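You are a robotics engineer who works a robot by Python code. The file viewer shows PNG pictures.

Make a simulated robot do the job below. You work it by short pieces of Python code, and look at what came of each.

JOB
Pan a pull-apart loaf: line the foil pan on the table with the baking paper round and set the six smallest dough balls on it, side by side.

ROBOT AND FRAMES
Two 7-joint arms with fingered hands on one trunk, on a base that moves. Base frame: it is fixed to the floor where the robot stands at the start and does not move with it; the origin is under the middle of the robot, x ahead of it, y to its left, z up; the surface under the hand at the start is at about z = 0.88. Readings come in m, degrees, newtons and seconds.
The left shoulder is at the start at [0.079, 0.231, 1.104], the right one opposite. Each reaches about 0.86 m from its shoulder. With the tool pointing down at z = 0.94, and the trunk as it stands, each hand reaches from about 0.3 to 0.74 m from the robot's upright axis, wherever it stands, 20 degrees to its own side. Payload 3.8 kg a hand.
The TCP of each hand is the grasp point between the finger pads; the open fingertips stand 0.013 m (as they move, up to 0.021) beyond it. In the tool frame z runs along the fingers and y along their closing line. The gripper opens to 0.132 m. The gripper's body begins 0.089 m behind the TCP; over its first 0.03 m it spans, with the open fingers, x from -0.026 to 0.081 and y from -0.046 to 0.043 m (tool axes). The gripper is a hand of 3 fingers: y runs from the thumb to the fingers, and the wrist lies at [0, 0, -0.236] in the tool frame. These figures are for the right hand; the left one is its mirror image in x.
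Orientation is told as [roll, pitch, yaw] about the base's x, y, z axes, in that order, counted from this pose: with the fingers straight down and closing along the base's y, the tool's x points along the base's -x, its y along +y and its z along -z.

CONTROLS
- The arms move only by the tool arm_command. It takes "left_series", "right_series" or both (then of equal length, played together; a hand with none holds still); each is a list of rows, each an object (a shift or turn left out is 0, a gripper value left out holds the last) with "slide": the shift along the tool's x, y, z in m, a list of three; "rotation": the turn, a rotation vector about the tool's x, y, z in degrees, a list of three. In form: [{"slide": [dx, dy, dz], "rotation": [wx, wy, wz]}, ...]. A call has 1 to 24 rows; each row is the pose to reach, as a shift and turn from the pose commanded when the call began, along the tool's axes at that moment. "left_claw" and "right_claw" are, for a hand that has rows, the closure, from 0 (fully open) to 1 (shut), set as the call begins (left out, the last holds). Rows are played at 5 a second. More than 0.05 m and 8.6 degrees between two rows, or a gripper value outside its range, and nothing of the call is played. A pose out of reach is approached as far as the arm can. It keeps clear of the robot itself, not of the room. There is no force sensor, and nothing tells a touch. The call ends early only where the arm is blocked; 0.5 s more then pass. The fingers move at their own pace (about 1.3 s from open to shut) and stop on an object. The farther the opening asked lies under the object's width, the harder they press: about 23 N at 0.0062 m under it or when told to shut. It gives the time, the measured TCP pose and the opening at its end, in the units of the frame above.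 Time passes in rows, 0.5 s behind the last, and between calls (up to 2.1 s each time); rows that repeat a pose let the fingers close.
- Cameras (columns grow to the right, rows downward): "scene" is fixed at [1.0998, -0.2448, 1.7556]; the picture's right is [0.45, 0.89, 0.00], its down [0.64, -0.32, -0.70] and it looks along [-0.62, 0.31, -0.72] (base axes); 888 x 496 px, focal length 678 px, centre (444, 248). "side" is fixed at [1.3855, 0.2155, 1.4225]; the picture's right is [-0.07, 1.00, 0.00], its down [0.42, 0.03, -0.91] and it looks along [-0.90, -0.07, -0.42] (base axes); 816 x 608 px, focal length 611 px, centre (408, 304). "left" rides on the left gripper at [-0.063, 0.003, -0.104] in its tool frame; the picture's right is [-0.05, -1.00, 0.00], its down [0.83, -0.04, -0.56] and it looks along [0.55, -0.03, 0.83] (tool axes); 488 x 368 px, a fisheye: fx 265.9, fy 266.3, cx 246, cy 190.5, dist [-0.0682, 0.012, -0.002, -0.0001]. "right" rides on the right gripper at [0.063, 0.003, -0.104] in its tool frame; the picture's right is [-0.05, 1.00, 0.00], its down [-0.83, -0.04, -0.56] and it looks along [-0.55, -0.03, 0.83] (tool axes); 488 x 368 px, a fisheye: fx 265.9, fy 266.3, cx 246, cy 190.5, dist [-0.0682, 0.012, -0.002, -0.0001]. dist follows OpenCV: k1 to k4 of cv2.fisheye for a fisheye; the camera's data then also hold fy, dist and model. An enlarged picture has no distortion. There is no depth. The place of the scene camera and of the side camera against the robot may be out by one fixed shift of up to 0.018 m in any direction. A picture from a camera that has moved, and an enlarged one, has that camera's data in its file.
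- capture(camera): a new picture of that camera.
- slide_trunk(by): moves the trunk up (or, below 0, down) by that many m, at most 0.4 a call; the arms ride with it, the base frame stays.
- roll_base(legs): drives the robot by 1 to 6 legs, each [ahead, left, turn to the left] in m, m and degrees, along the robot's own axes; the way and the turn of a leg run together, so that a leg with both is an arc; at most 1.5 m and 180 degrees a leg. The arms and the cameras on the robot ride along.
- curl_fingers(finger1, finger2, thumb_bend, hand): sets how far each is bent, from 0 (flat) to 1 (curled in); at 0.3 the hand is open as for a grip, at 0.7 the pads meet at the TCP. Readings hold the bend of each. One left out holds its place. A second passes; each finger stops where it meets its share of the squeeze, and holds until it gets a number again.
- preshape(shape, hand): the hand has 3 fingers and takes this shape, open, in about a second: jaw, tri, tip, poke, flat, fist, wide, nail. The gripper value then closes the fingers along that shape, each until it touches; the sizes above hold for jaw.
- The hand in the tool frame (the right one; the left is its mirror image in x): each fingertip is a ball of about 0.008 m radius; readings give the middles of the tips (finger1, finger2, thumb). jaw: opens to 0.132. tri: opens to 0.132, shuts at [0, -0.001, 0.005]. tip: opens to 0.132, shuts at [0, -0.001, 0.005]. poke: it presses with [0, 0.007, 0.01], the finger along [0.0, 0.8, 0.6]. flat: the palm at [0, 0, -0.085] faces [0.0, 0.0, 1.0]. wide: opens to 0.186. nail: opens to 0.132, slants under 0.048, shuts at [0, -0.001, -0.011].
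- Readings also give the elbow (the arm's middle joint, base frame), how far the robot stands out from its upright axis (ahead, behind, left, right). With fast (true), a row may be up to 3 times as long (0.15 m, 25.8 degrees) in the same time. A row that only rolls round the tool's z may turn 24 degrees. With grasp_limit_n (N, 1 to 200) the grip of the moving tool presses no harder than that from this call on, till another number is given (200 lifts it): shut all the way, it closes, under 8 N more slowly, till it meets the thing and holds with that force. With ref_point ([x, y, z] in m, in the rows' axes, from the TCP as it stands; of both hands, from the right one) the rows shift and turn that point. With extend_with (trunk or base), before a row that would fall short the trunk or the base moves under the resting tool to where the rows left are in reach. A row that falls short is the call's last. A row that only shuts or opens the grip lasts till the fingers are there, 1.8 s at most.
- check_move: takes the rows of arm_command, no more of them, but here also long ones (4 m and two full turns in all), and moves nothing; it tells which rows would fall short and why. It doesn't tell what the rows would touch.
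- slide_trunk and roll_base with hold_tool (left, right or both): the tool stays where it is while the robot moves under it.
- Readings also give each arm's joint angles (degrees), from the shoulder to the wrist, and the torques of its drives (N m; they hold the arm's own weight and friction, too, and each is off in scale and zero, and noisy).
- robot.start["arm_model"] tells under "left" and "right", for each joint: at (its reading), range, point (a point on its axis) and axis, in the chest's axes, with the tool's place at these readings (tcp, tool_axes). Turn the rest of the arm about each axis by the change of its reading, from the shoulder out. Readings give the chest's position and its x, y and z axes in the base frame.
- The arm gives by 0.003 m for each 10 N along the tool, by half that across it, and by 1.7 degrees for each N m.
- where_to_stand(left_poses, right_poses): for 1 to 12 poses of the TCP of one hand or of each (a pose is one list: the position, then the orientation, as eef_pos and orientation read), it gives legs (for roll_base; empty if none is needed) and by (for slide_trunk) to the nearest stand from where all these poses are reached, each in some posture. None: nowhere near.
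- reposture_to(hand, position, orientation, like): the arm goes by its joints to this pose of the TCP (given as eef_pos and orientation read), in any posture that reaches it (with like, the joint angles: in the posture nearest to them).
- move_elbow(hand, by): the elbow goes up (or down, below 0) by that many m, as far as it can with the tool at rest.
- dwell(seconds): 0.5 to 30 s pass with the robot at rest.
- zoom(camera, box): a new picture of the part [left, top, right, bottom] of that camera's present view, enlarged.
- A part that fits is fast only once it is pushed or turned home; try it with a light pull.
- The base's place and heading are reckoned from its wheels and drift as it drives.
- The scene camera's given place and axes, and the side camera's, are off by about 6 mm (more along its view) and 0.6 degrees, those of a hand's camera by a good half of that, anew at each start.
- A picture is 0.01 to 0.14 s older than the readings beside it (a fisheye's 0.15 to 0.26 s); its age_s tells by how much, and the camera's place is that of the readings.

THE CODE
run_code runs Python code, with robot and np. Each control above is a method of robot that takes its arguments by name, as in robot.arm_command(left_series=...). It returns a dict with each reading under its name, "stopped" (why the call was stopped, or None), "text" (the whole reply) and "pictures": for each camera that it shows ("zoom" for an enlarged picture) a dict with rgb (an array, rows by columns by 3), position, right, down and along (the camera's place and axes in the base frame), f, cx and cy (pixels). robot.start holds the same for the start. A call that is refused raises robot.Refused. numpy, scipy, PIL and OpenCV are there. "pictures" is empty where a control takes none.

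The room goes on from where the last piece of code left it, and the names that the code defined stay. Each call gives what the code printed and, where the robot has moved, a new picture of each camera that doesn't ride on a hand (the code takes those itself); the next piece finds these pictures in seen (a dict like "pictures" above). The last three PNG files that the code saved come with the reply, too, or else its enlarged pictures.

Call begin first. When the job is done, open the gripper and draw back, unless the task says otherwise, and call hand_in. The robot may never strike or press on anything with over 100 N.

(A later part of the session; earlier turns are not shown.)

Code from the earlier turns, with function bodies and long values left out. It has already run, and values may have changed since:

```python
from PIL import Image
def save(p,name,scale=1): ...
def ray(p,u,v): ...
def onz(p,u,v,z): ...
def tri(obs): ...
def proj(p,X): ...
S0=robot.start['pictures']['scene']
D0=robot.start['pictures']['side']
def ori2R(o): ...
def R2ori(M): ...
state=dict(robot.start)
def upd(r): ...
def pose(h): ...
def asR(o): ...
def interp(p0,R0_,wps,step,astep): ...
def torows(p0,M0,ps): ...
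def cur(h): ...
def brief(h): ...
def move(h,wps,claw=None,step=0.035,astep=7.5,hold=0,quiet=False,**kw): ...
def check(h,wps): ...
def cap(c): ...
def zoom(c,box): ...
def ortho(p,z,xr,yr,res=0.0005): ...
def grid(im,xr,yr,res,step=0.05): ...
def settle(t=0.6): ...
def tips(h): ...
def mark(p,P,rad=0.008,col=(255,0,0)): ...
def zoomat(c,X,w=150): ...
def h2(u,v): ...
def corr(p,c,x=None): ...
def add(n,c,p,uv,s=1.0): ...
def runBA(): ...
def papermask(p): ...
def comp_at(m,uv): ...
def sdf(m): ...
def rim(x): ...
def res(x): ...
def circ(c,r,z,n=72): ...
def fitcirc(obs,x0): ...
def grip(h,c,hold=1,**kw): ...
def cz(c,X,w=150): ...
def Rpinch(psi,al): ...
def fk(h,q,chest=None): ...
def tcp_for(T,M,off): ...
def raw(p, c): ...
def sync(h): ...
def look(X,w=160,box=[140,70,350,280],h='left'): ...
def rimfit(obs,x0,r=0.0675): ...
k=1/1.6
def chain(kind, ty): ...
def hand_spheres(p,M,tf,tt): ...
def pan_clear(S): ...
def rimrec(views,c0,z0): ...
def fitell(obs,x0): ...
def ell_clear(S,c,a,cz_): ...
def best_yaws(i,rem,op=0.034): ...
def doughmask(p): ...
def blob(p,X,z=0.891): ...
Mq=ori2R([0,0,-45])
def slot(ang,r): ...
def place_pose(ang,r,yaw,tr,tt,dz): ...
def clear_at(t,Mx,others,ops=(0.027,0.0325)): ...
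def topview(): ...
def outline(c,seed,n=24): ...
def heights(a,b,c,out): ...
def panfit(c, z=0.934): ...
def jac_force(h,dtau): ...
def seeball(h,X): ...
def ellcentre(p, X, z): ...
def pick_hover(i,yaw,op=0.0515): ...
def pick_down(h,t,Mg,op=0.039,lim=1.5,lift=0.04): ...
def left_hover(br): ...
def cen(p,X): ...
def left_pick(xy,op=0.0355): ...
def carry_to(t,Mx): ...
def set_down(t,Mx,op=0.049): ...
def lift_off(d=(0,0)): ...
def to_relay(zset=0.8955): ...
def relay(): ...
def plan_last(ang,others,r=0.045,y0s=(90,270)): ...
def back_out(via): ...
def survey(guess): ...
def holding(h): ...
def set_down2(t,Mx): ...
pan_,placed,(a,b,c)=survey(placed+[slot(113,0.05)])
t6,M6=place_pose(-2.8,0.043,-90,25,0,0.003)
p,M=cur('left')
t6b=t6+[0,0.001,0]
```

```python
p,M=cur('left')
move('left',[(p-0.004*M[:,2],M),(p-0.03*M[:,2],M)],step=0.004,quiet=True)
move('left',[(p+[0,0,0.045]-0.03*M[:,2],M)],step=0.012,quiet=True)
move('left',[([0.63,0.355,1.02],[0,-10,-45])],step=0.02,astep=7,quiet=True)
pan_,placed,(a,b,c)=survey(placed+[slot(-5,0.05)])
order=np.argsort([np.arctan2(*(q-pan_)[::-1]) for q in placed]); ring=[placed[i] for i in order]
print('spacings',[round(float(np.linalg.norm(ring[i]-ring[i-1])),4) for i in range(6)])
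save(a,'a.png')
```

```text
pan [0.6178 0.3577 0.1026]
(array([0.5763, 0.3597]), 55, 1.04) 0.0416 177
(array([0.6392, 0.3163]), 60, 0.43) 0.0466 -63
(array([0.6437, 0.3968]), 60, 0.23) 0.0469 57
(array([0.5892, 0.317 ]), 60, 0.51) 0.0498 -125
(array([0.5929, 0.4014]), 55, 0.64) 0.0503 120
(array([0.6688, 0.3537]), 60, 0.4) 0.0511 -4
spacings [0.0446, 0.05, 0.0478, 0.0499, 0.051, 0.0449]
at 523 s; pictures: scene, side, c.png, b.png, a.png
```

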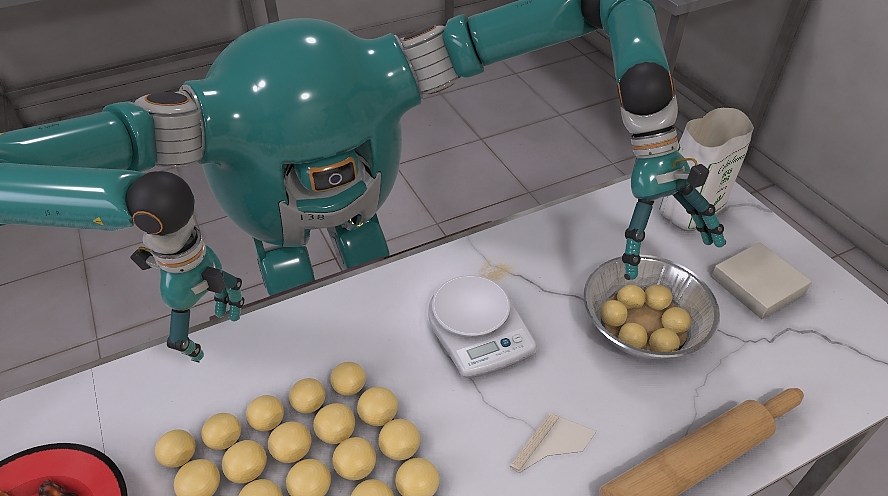

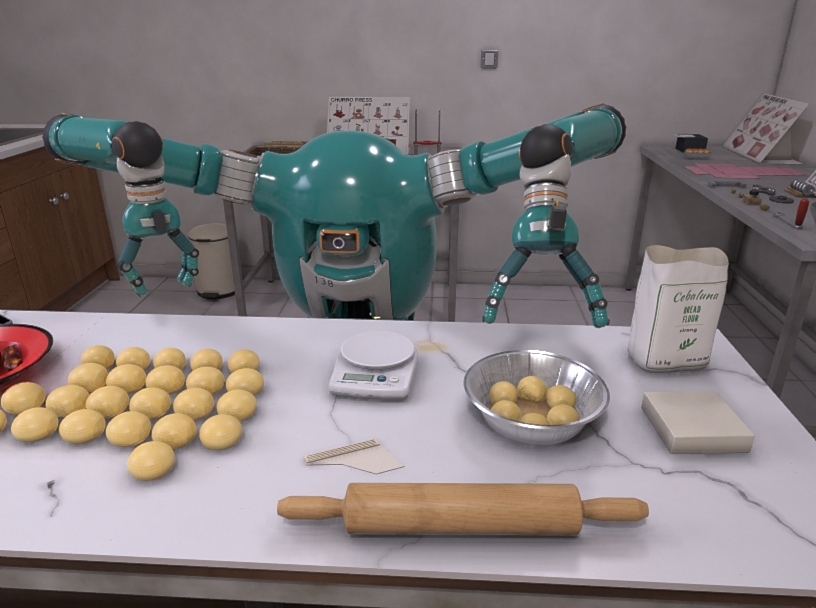

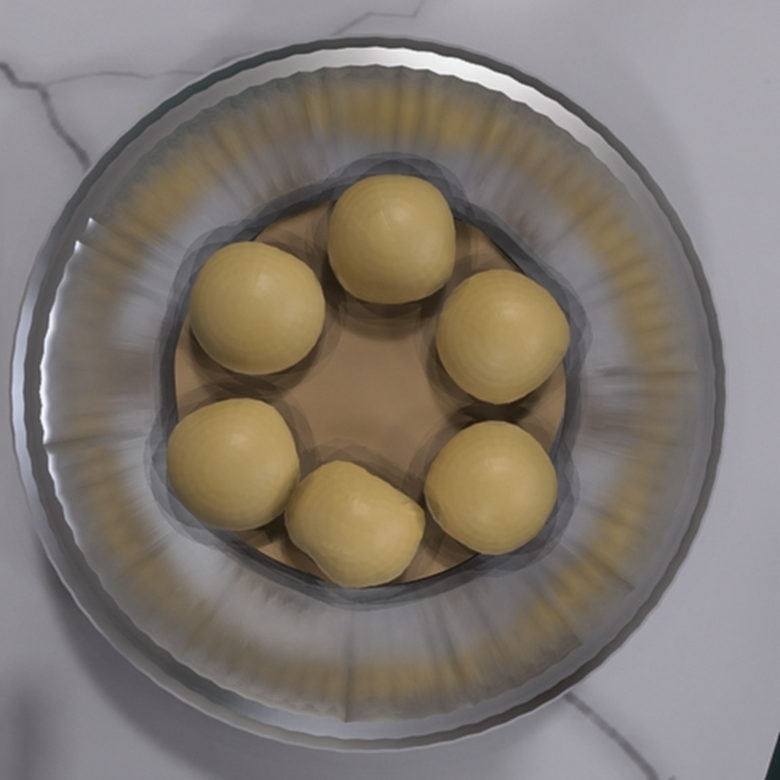

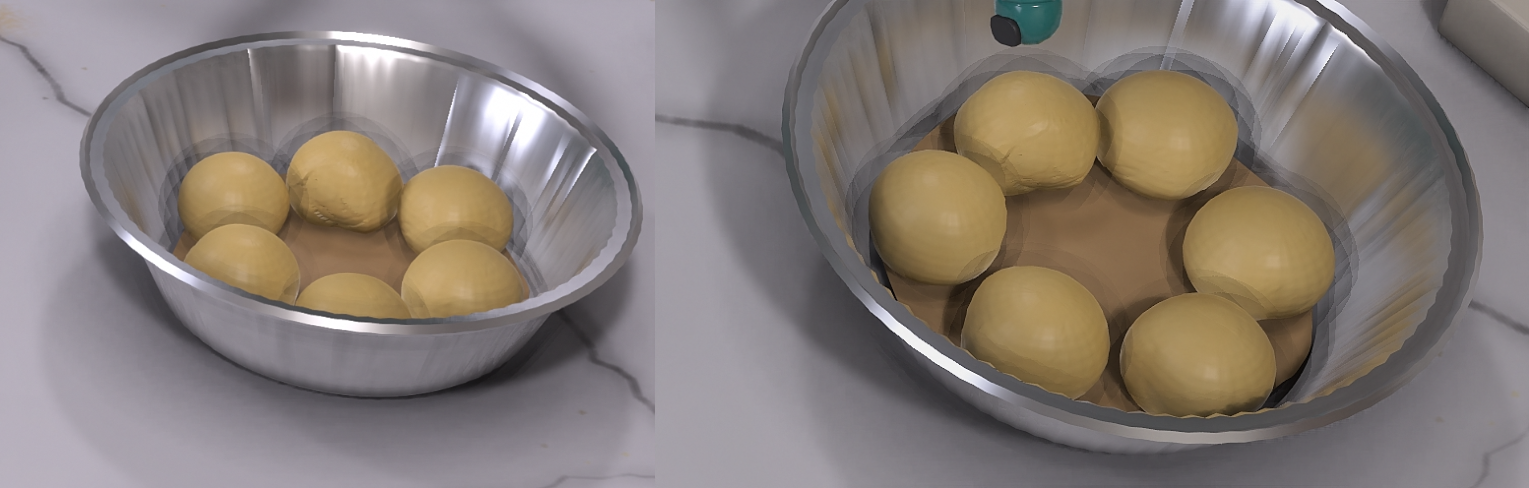

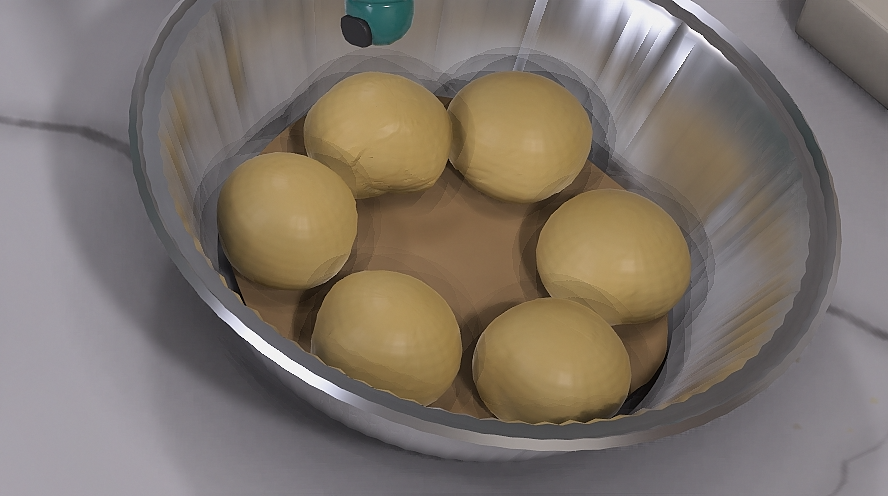

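```python
for nm,ua,uc in [('1',(378,133),(355,523)),('5',(519,136),(233,464)),('3',(613,256),(257,307)),('6',(551,362),(392,239)),('2',(386,338),(503,336)),('4',(288,220),(491,487))]:
    print(nm,tri([(a,*ua),(c,uc[0]*k,uc[1]*k)]))
move('left',[([0.50,0.33,1.15],[0,-10,0])],claw=0.0,grasp_limit_n=200)
move('right',[([0.45,-0.26,1.10],[0,0,0])],claw=0.0,grasp_limit_n=200); settle(5)
Rf=corr(cap('right'),'right')
xr=(0.42,0.82);yr=(-0.52,-0.05)
Image.fromarray(grid(ortho(Rf,0.8905,xr,yr),xr,yr,0.0005)).save('a.png')
Sf=cap('scene'); Df=cap('side')
d1=np.abs(Sf['rgb'].astype(int)-S0['rgb'].astype(int)).max(2); d2=np.abs(Df['rgb'].astype(int)-D0['rgb'].astype(int)).max(2)
Image.fromarray(np.clip(np.vstack([d1[:,:816],d2[280:]])*3,0,255).astype(np.uint8)).save('b.png')
save(cz('scene',[0.616,0.357,0.9],170),'c.png')
print(state['left_opening'],state['right_opening'])
```

```text
1 (array([0.5739, 0.3606, 0.9008]), [0.0011, 0.0011])
5 (array([0.5913, 0.4024, 0.8966]), [0.0006, 0.0006])
3 (array([0.6435, 0.3966, 0.8983]), [0.0009, 0.0009])
6 (array([0.6681, 0.3532, 0.8997]), [0.0012, 0.0012])
2 (array([0.6386, 0.3149, 0.8987]), [0.0007, 0.0007])
4 (array([0.588 , 0.3161, 0.8978]), [0.0006, 0.0006])
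left t 524.1 pos [0.4981, 0.3305, 1.1508] ori [0.3, -10.1, 0.2] open 0.1308 q [155.8, 87.0, -101.4, 91.4, -66.4, 100.7, -54.7] stopped None
right t 525.7 pos [0.4505, -0.2575, 1.0994] ori [0.1, 0.2, 0.1] open 0.1308 q [136.4, 83.2, -80.2, 102.6, 118.2, -105.2, -37.4] stopped None
0.1308 0.1308
at 531 s; pictures: scene, side, a.png, b.png, c.png
```

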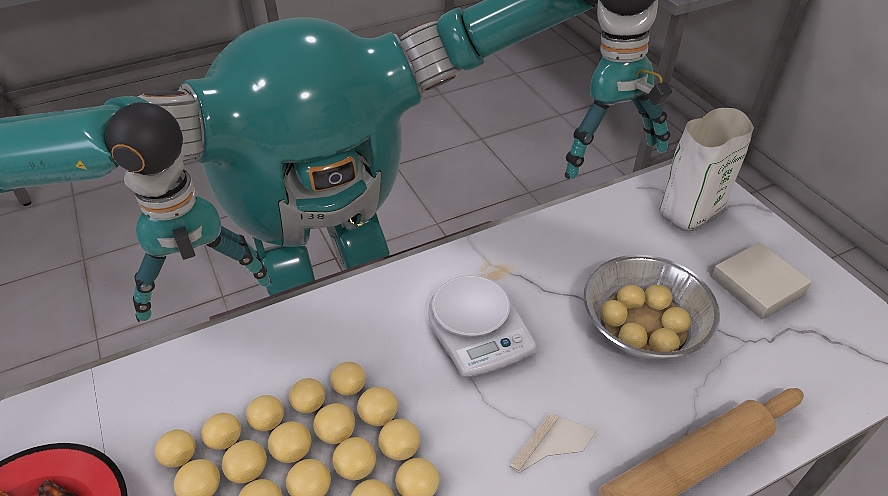

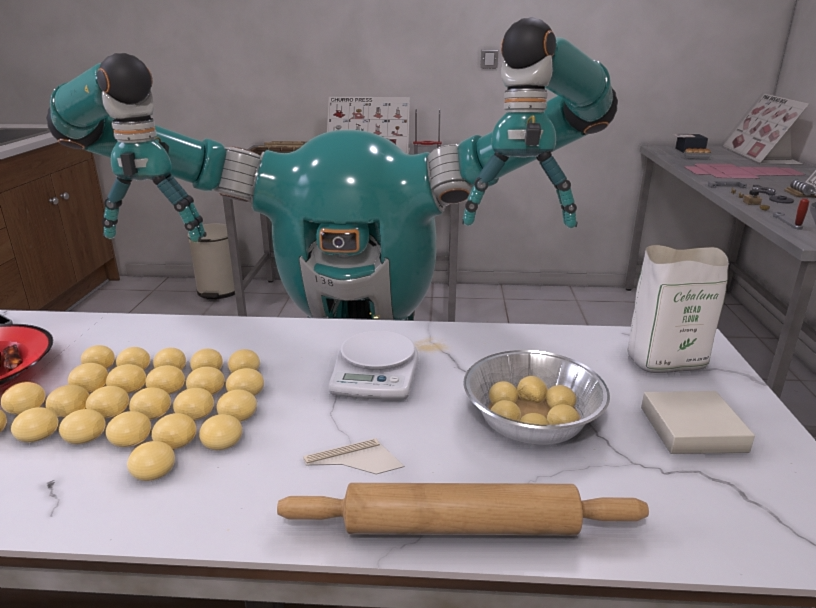

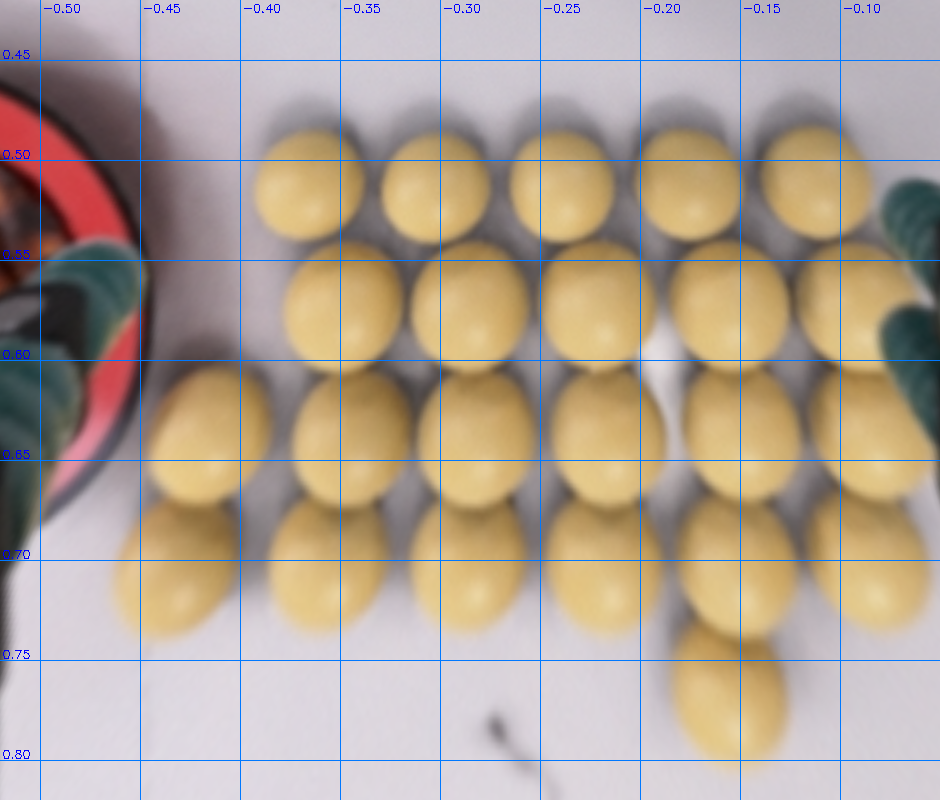

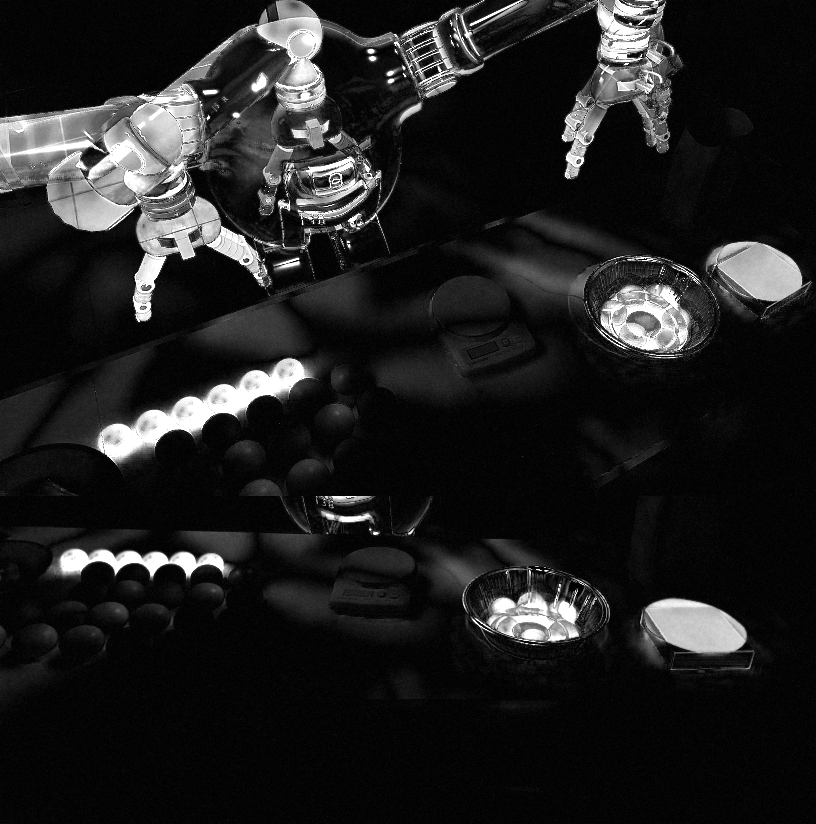

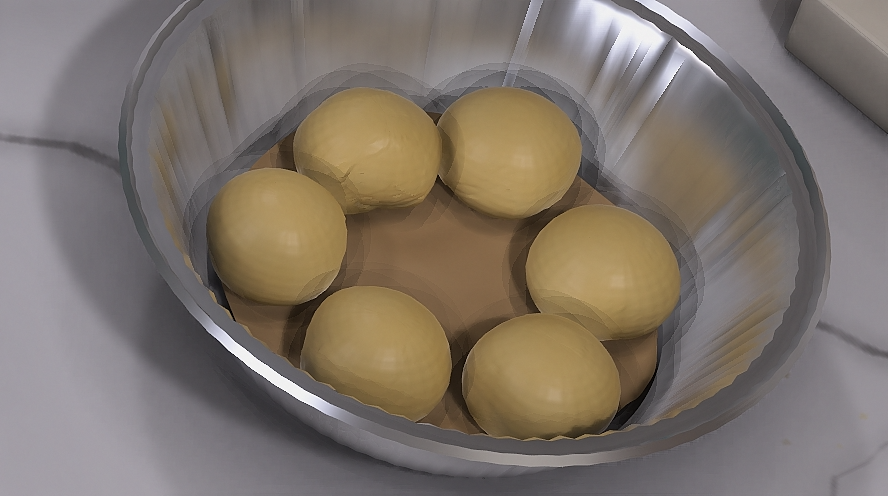

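Request:
hand_in()

```text
Handed in.
```

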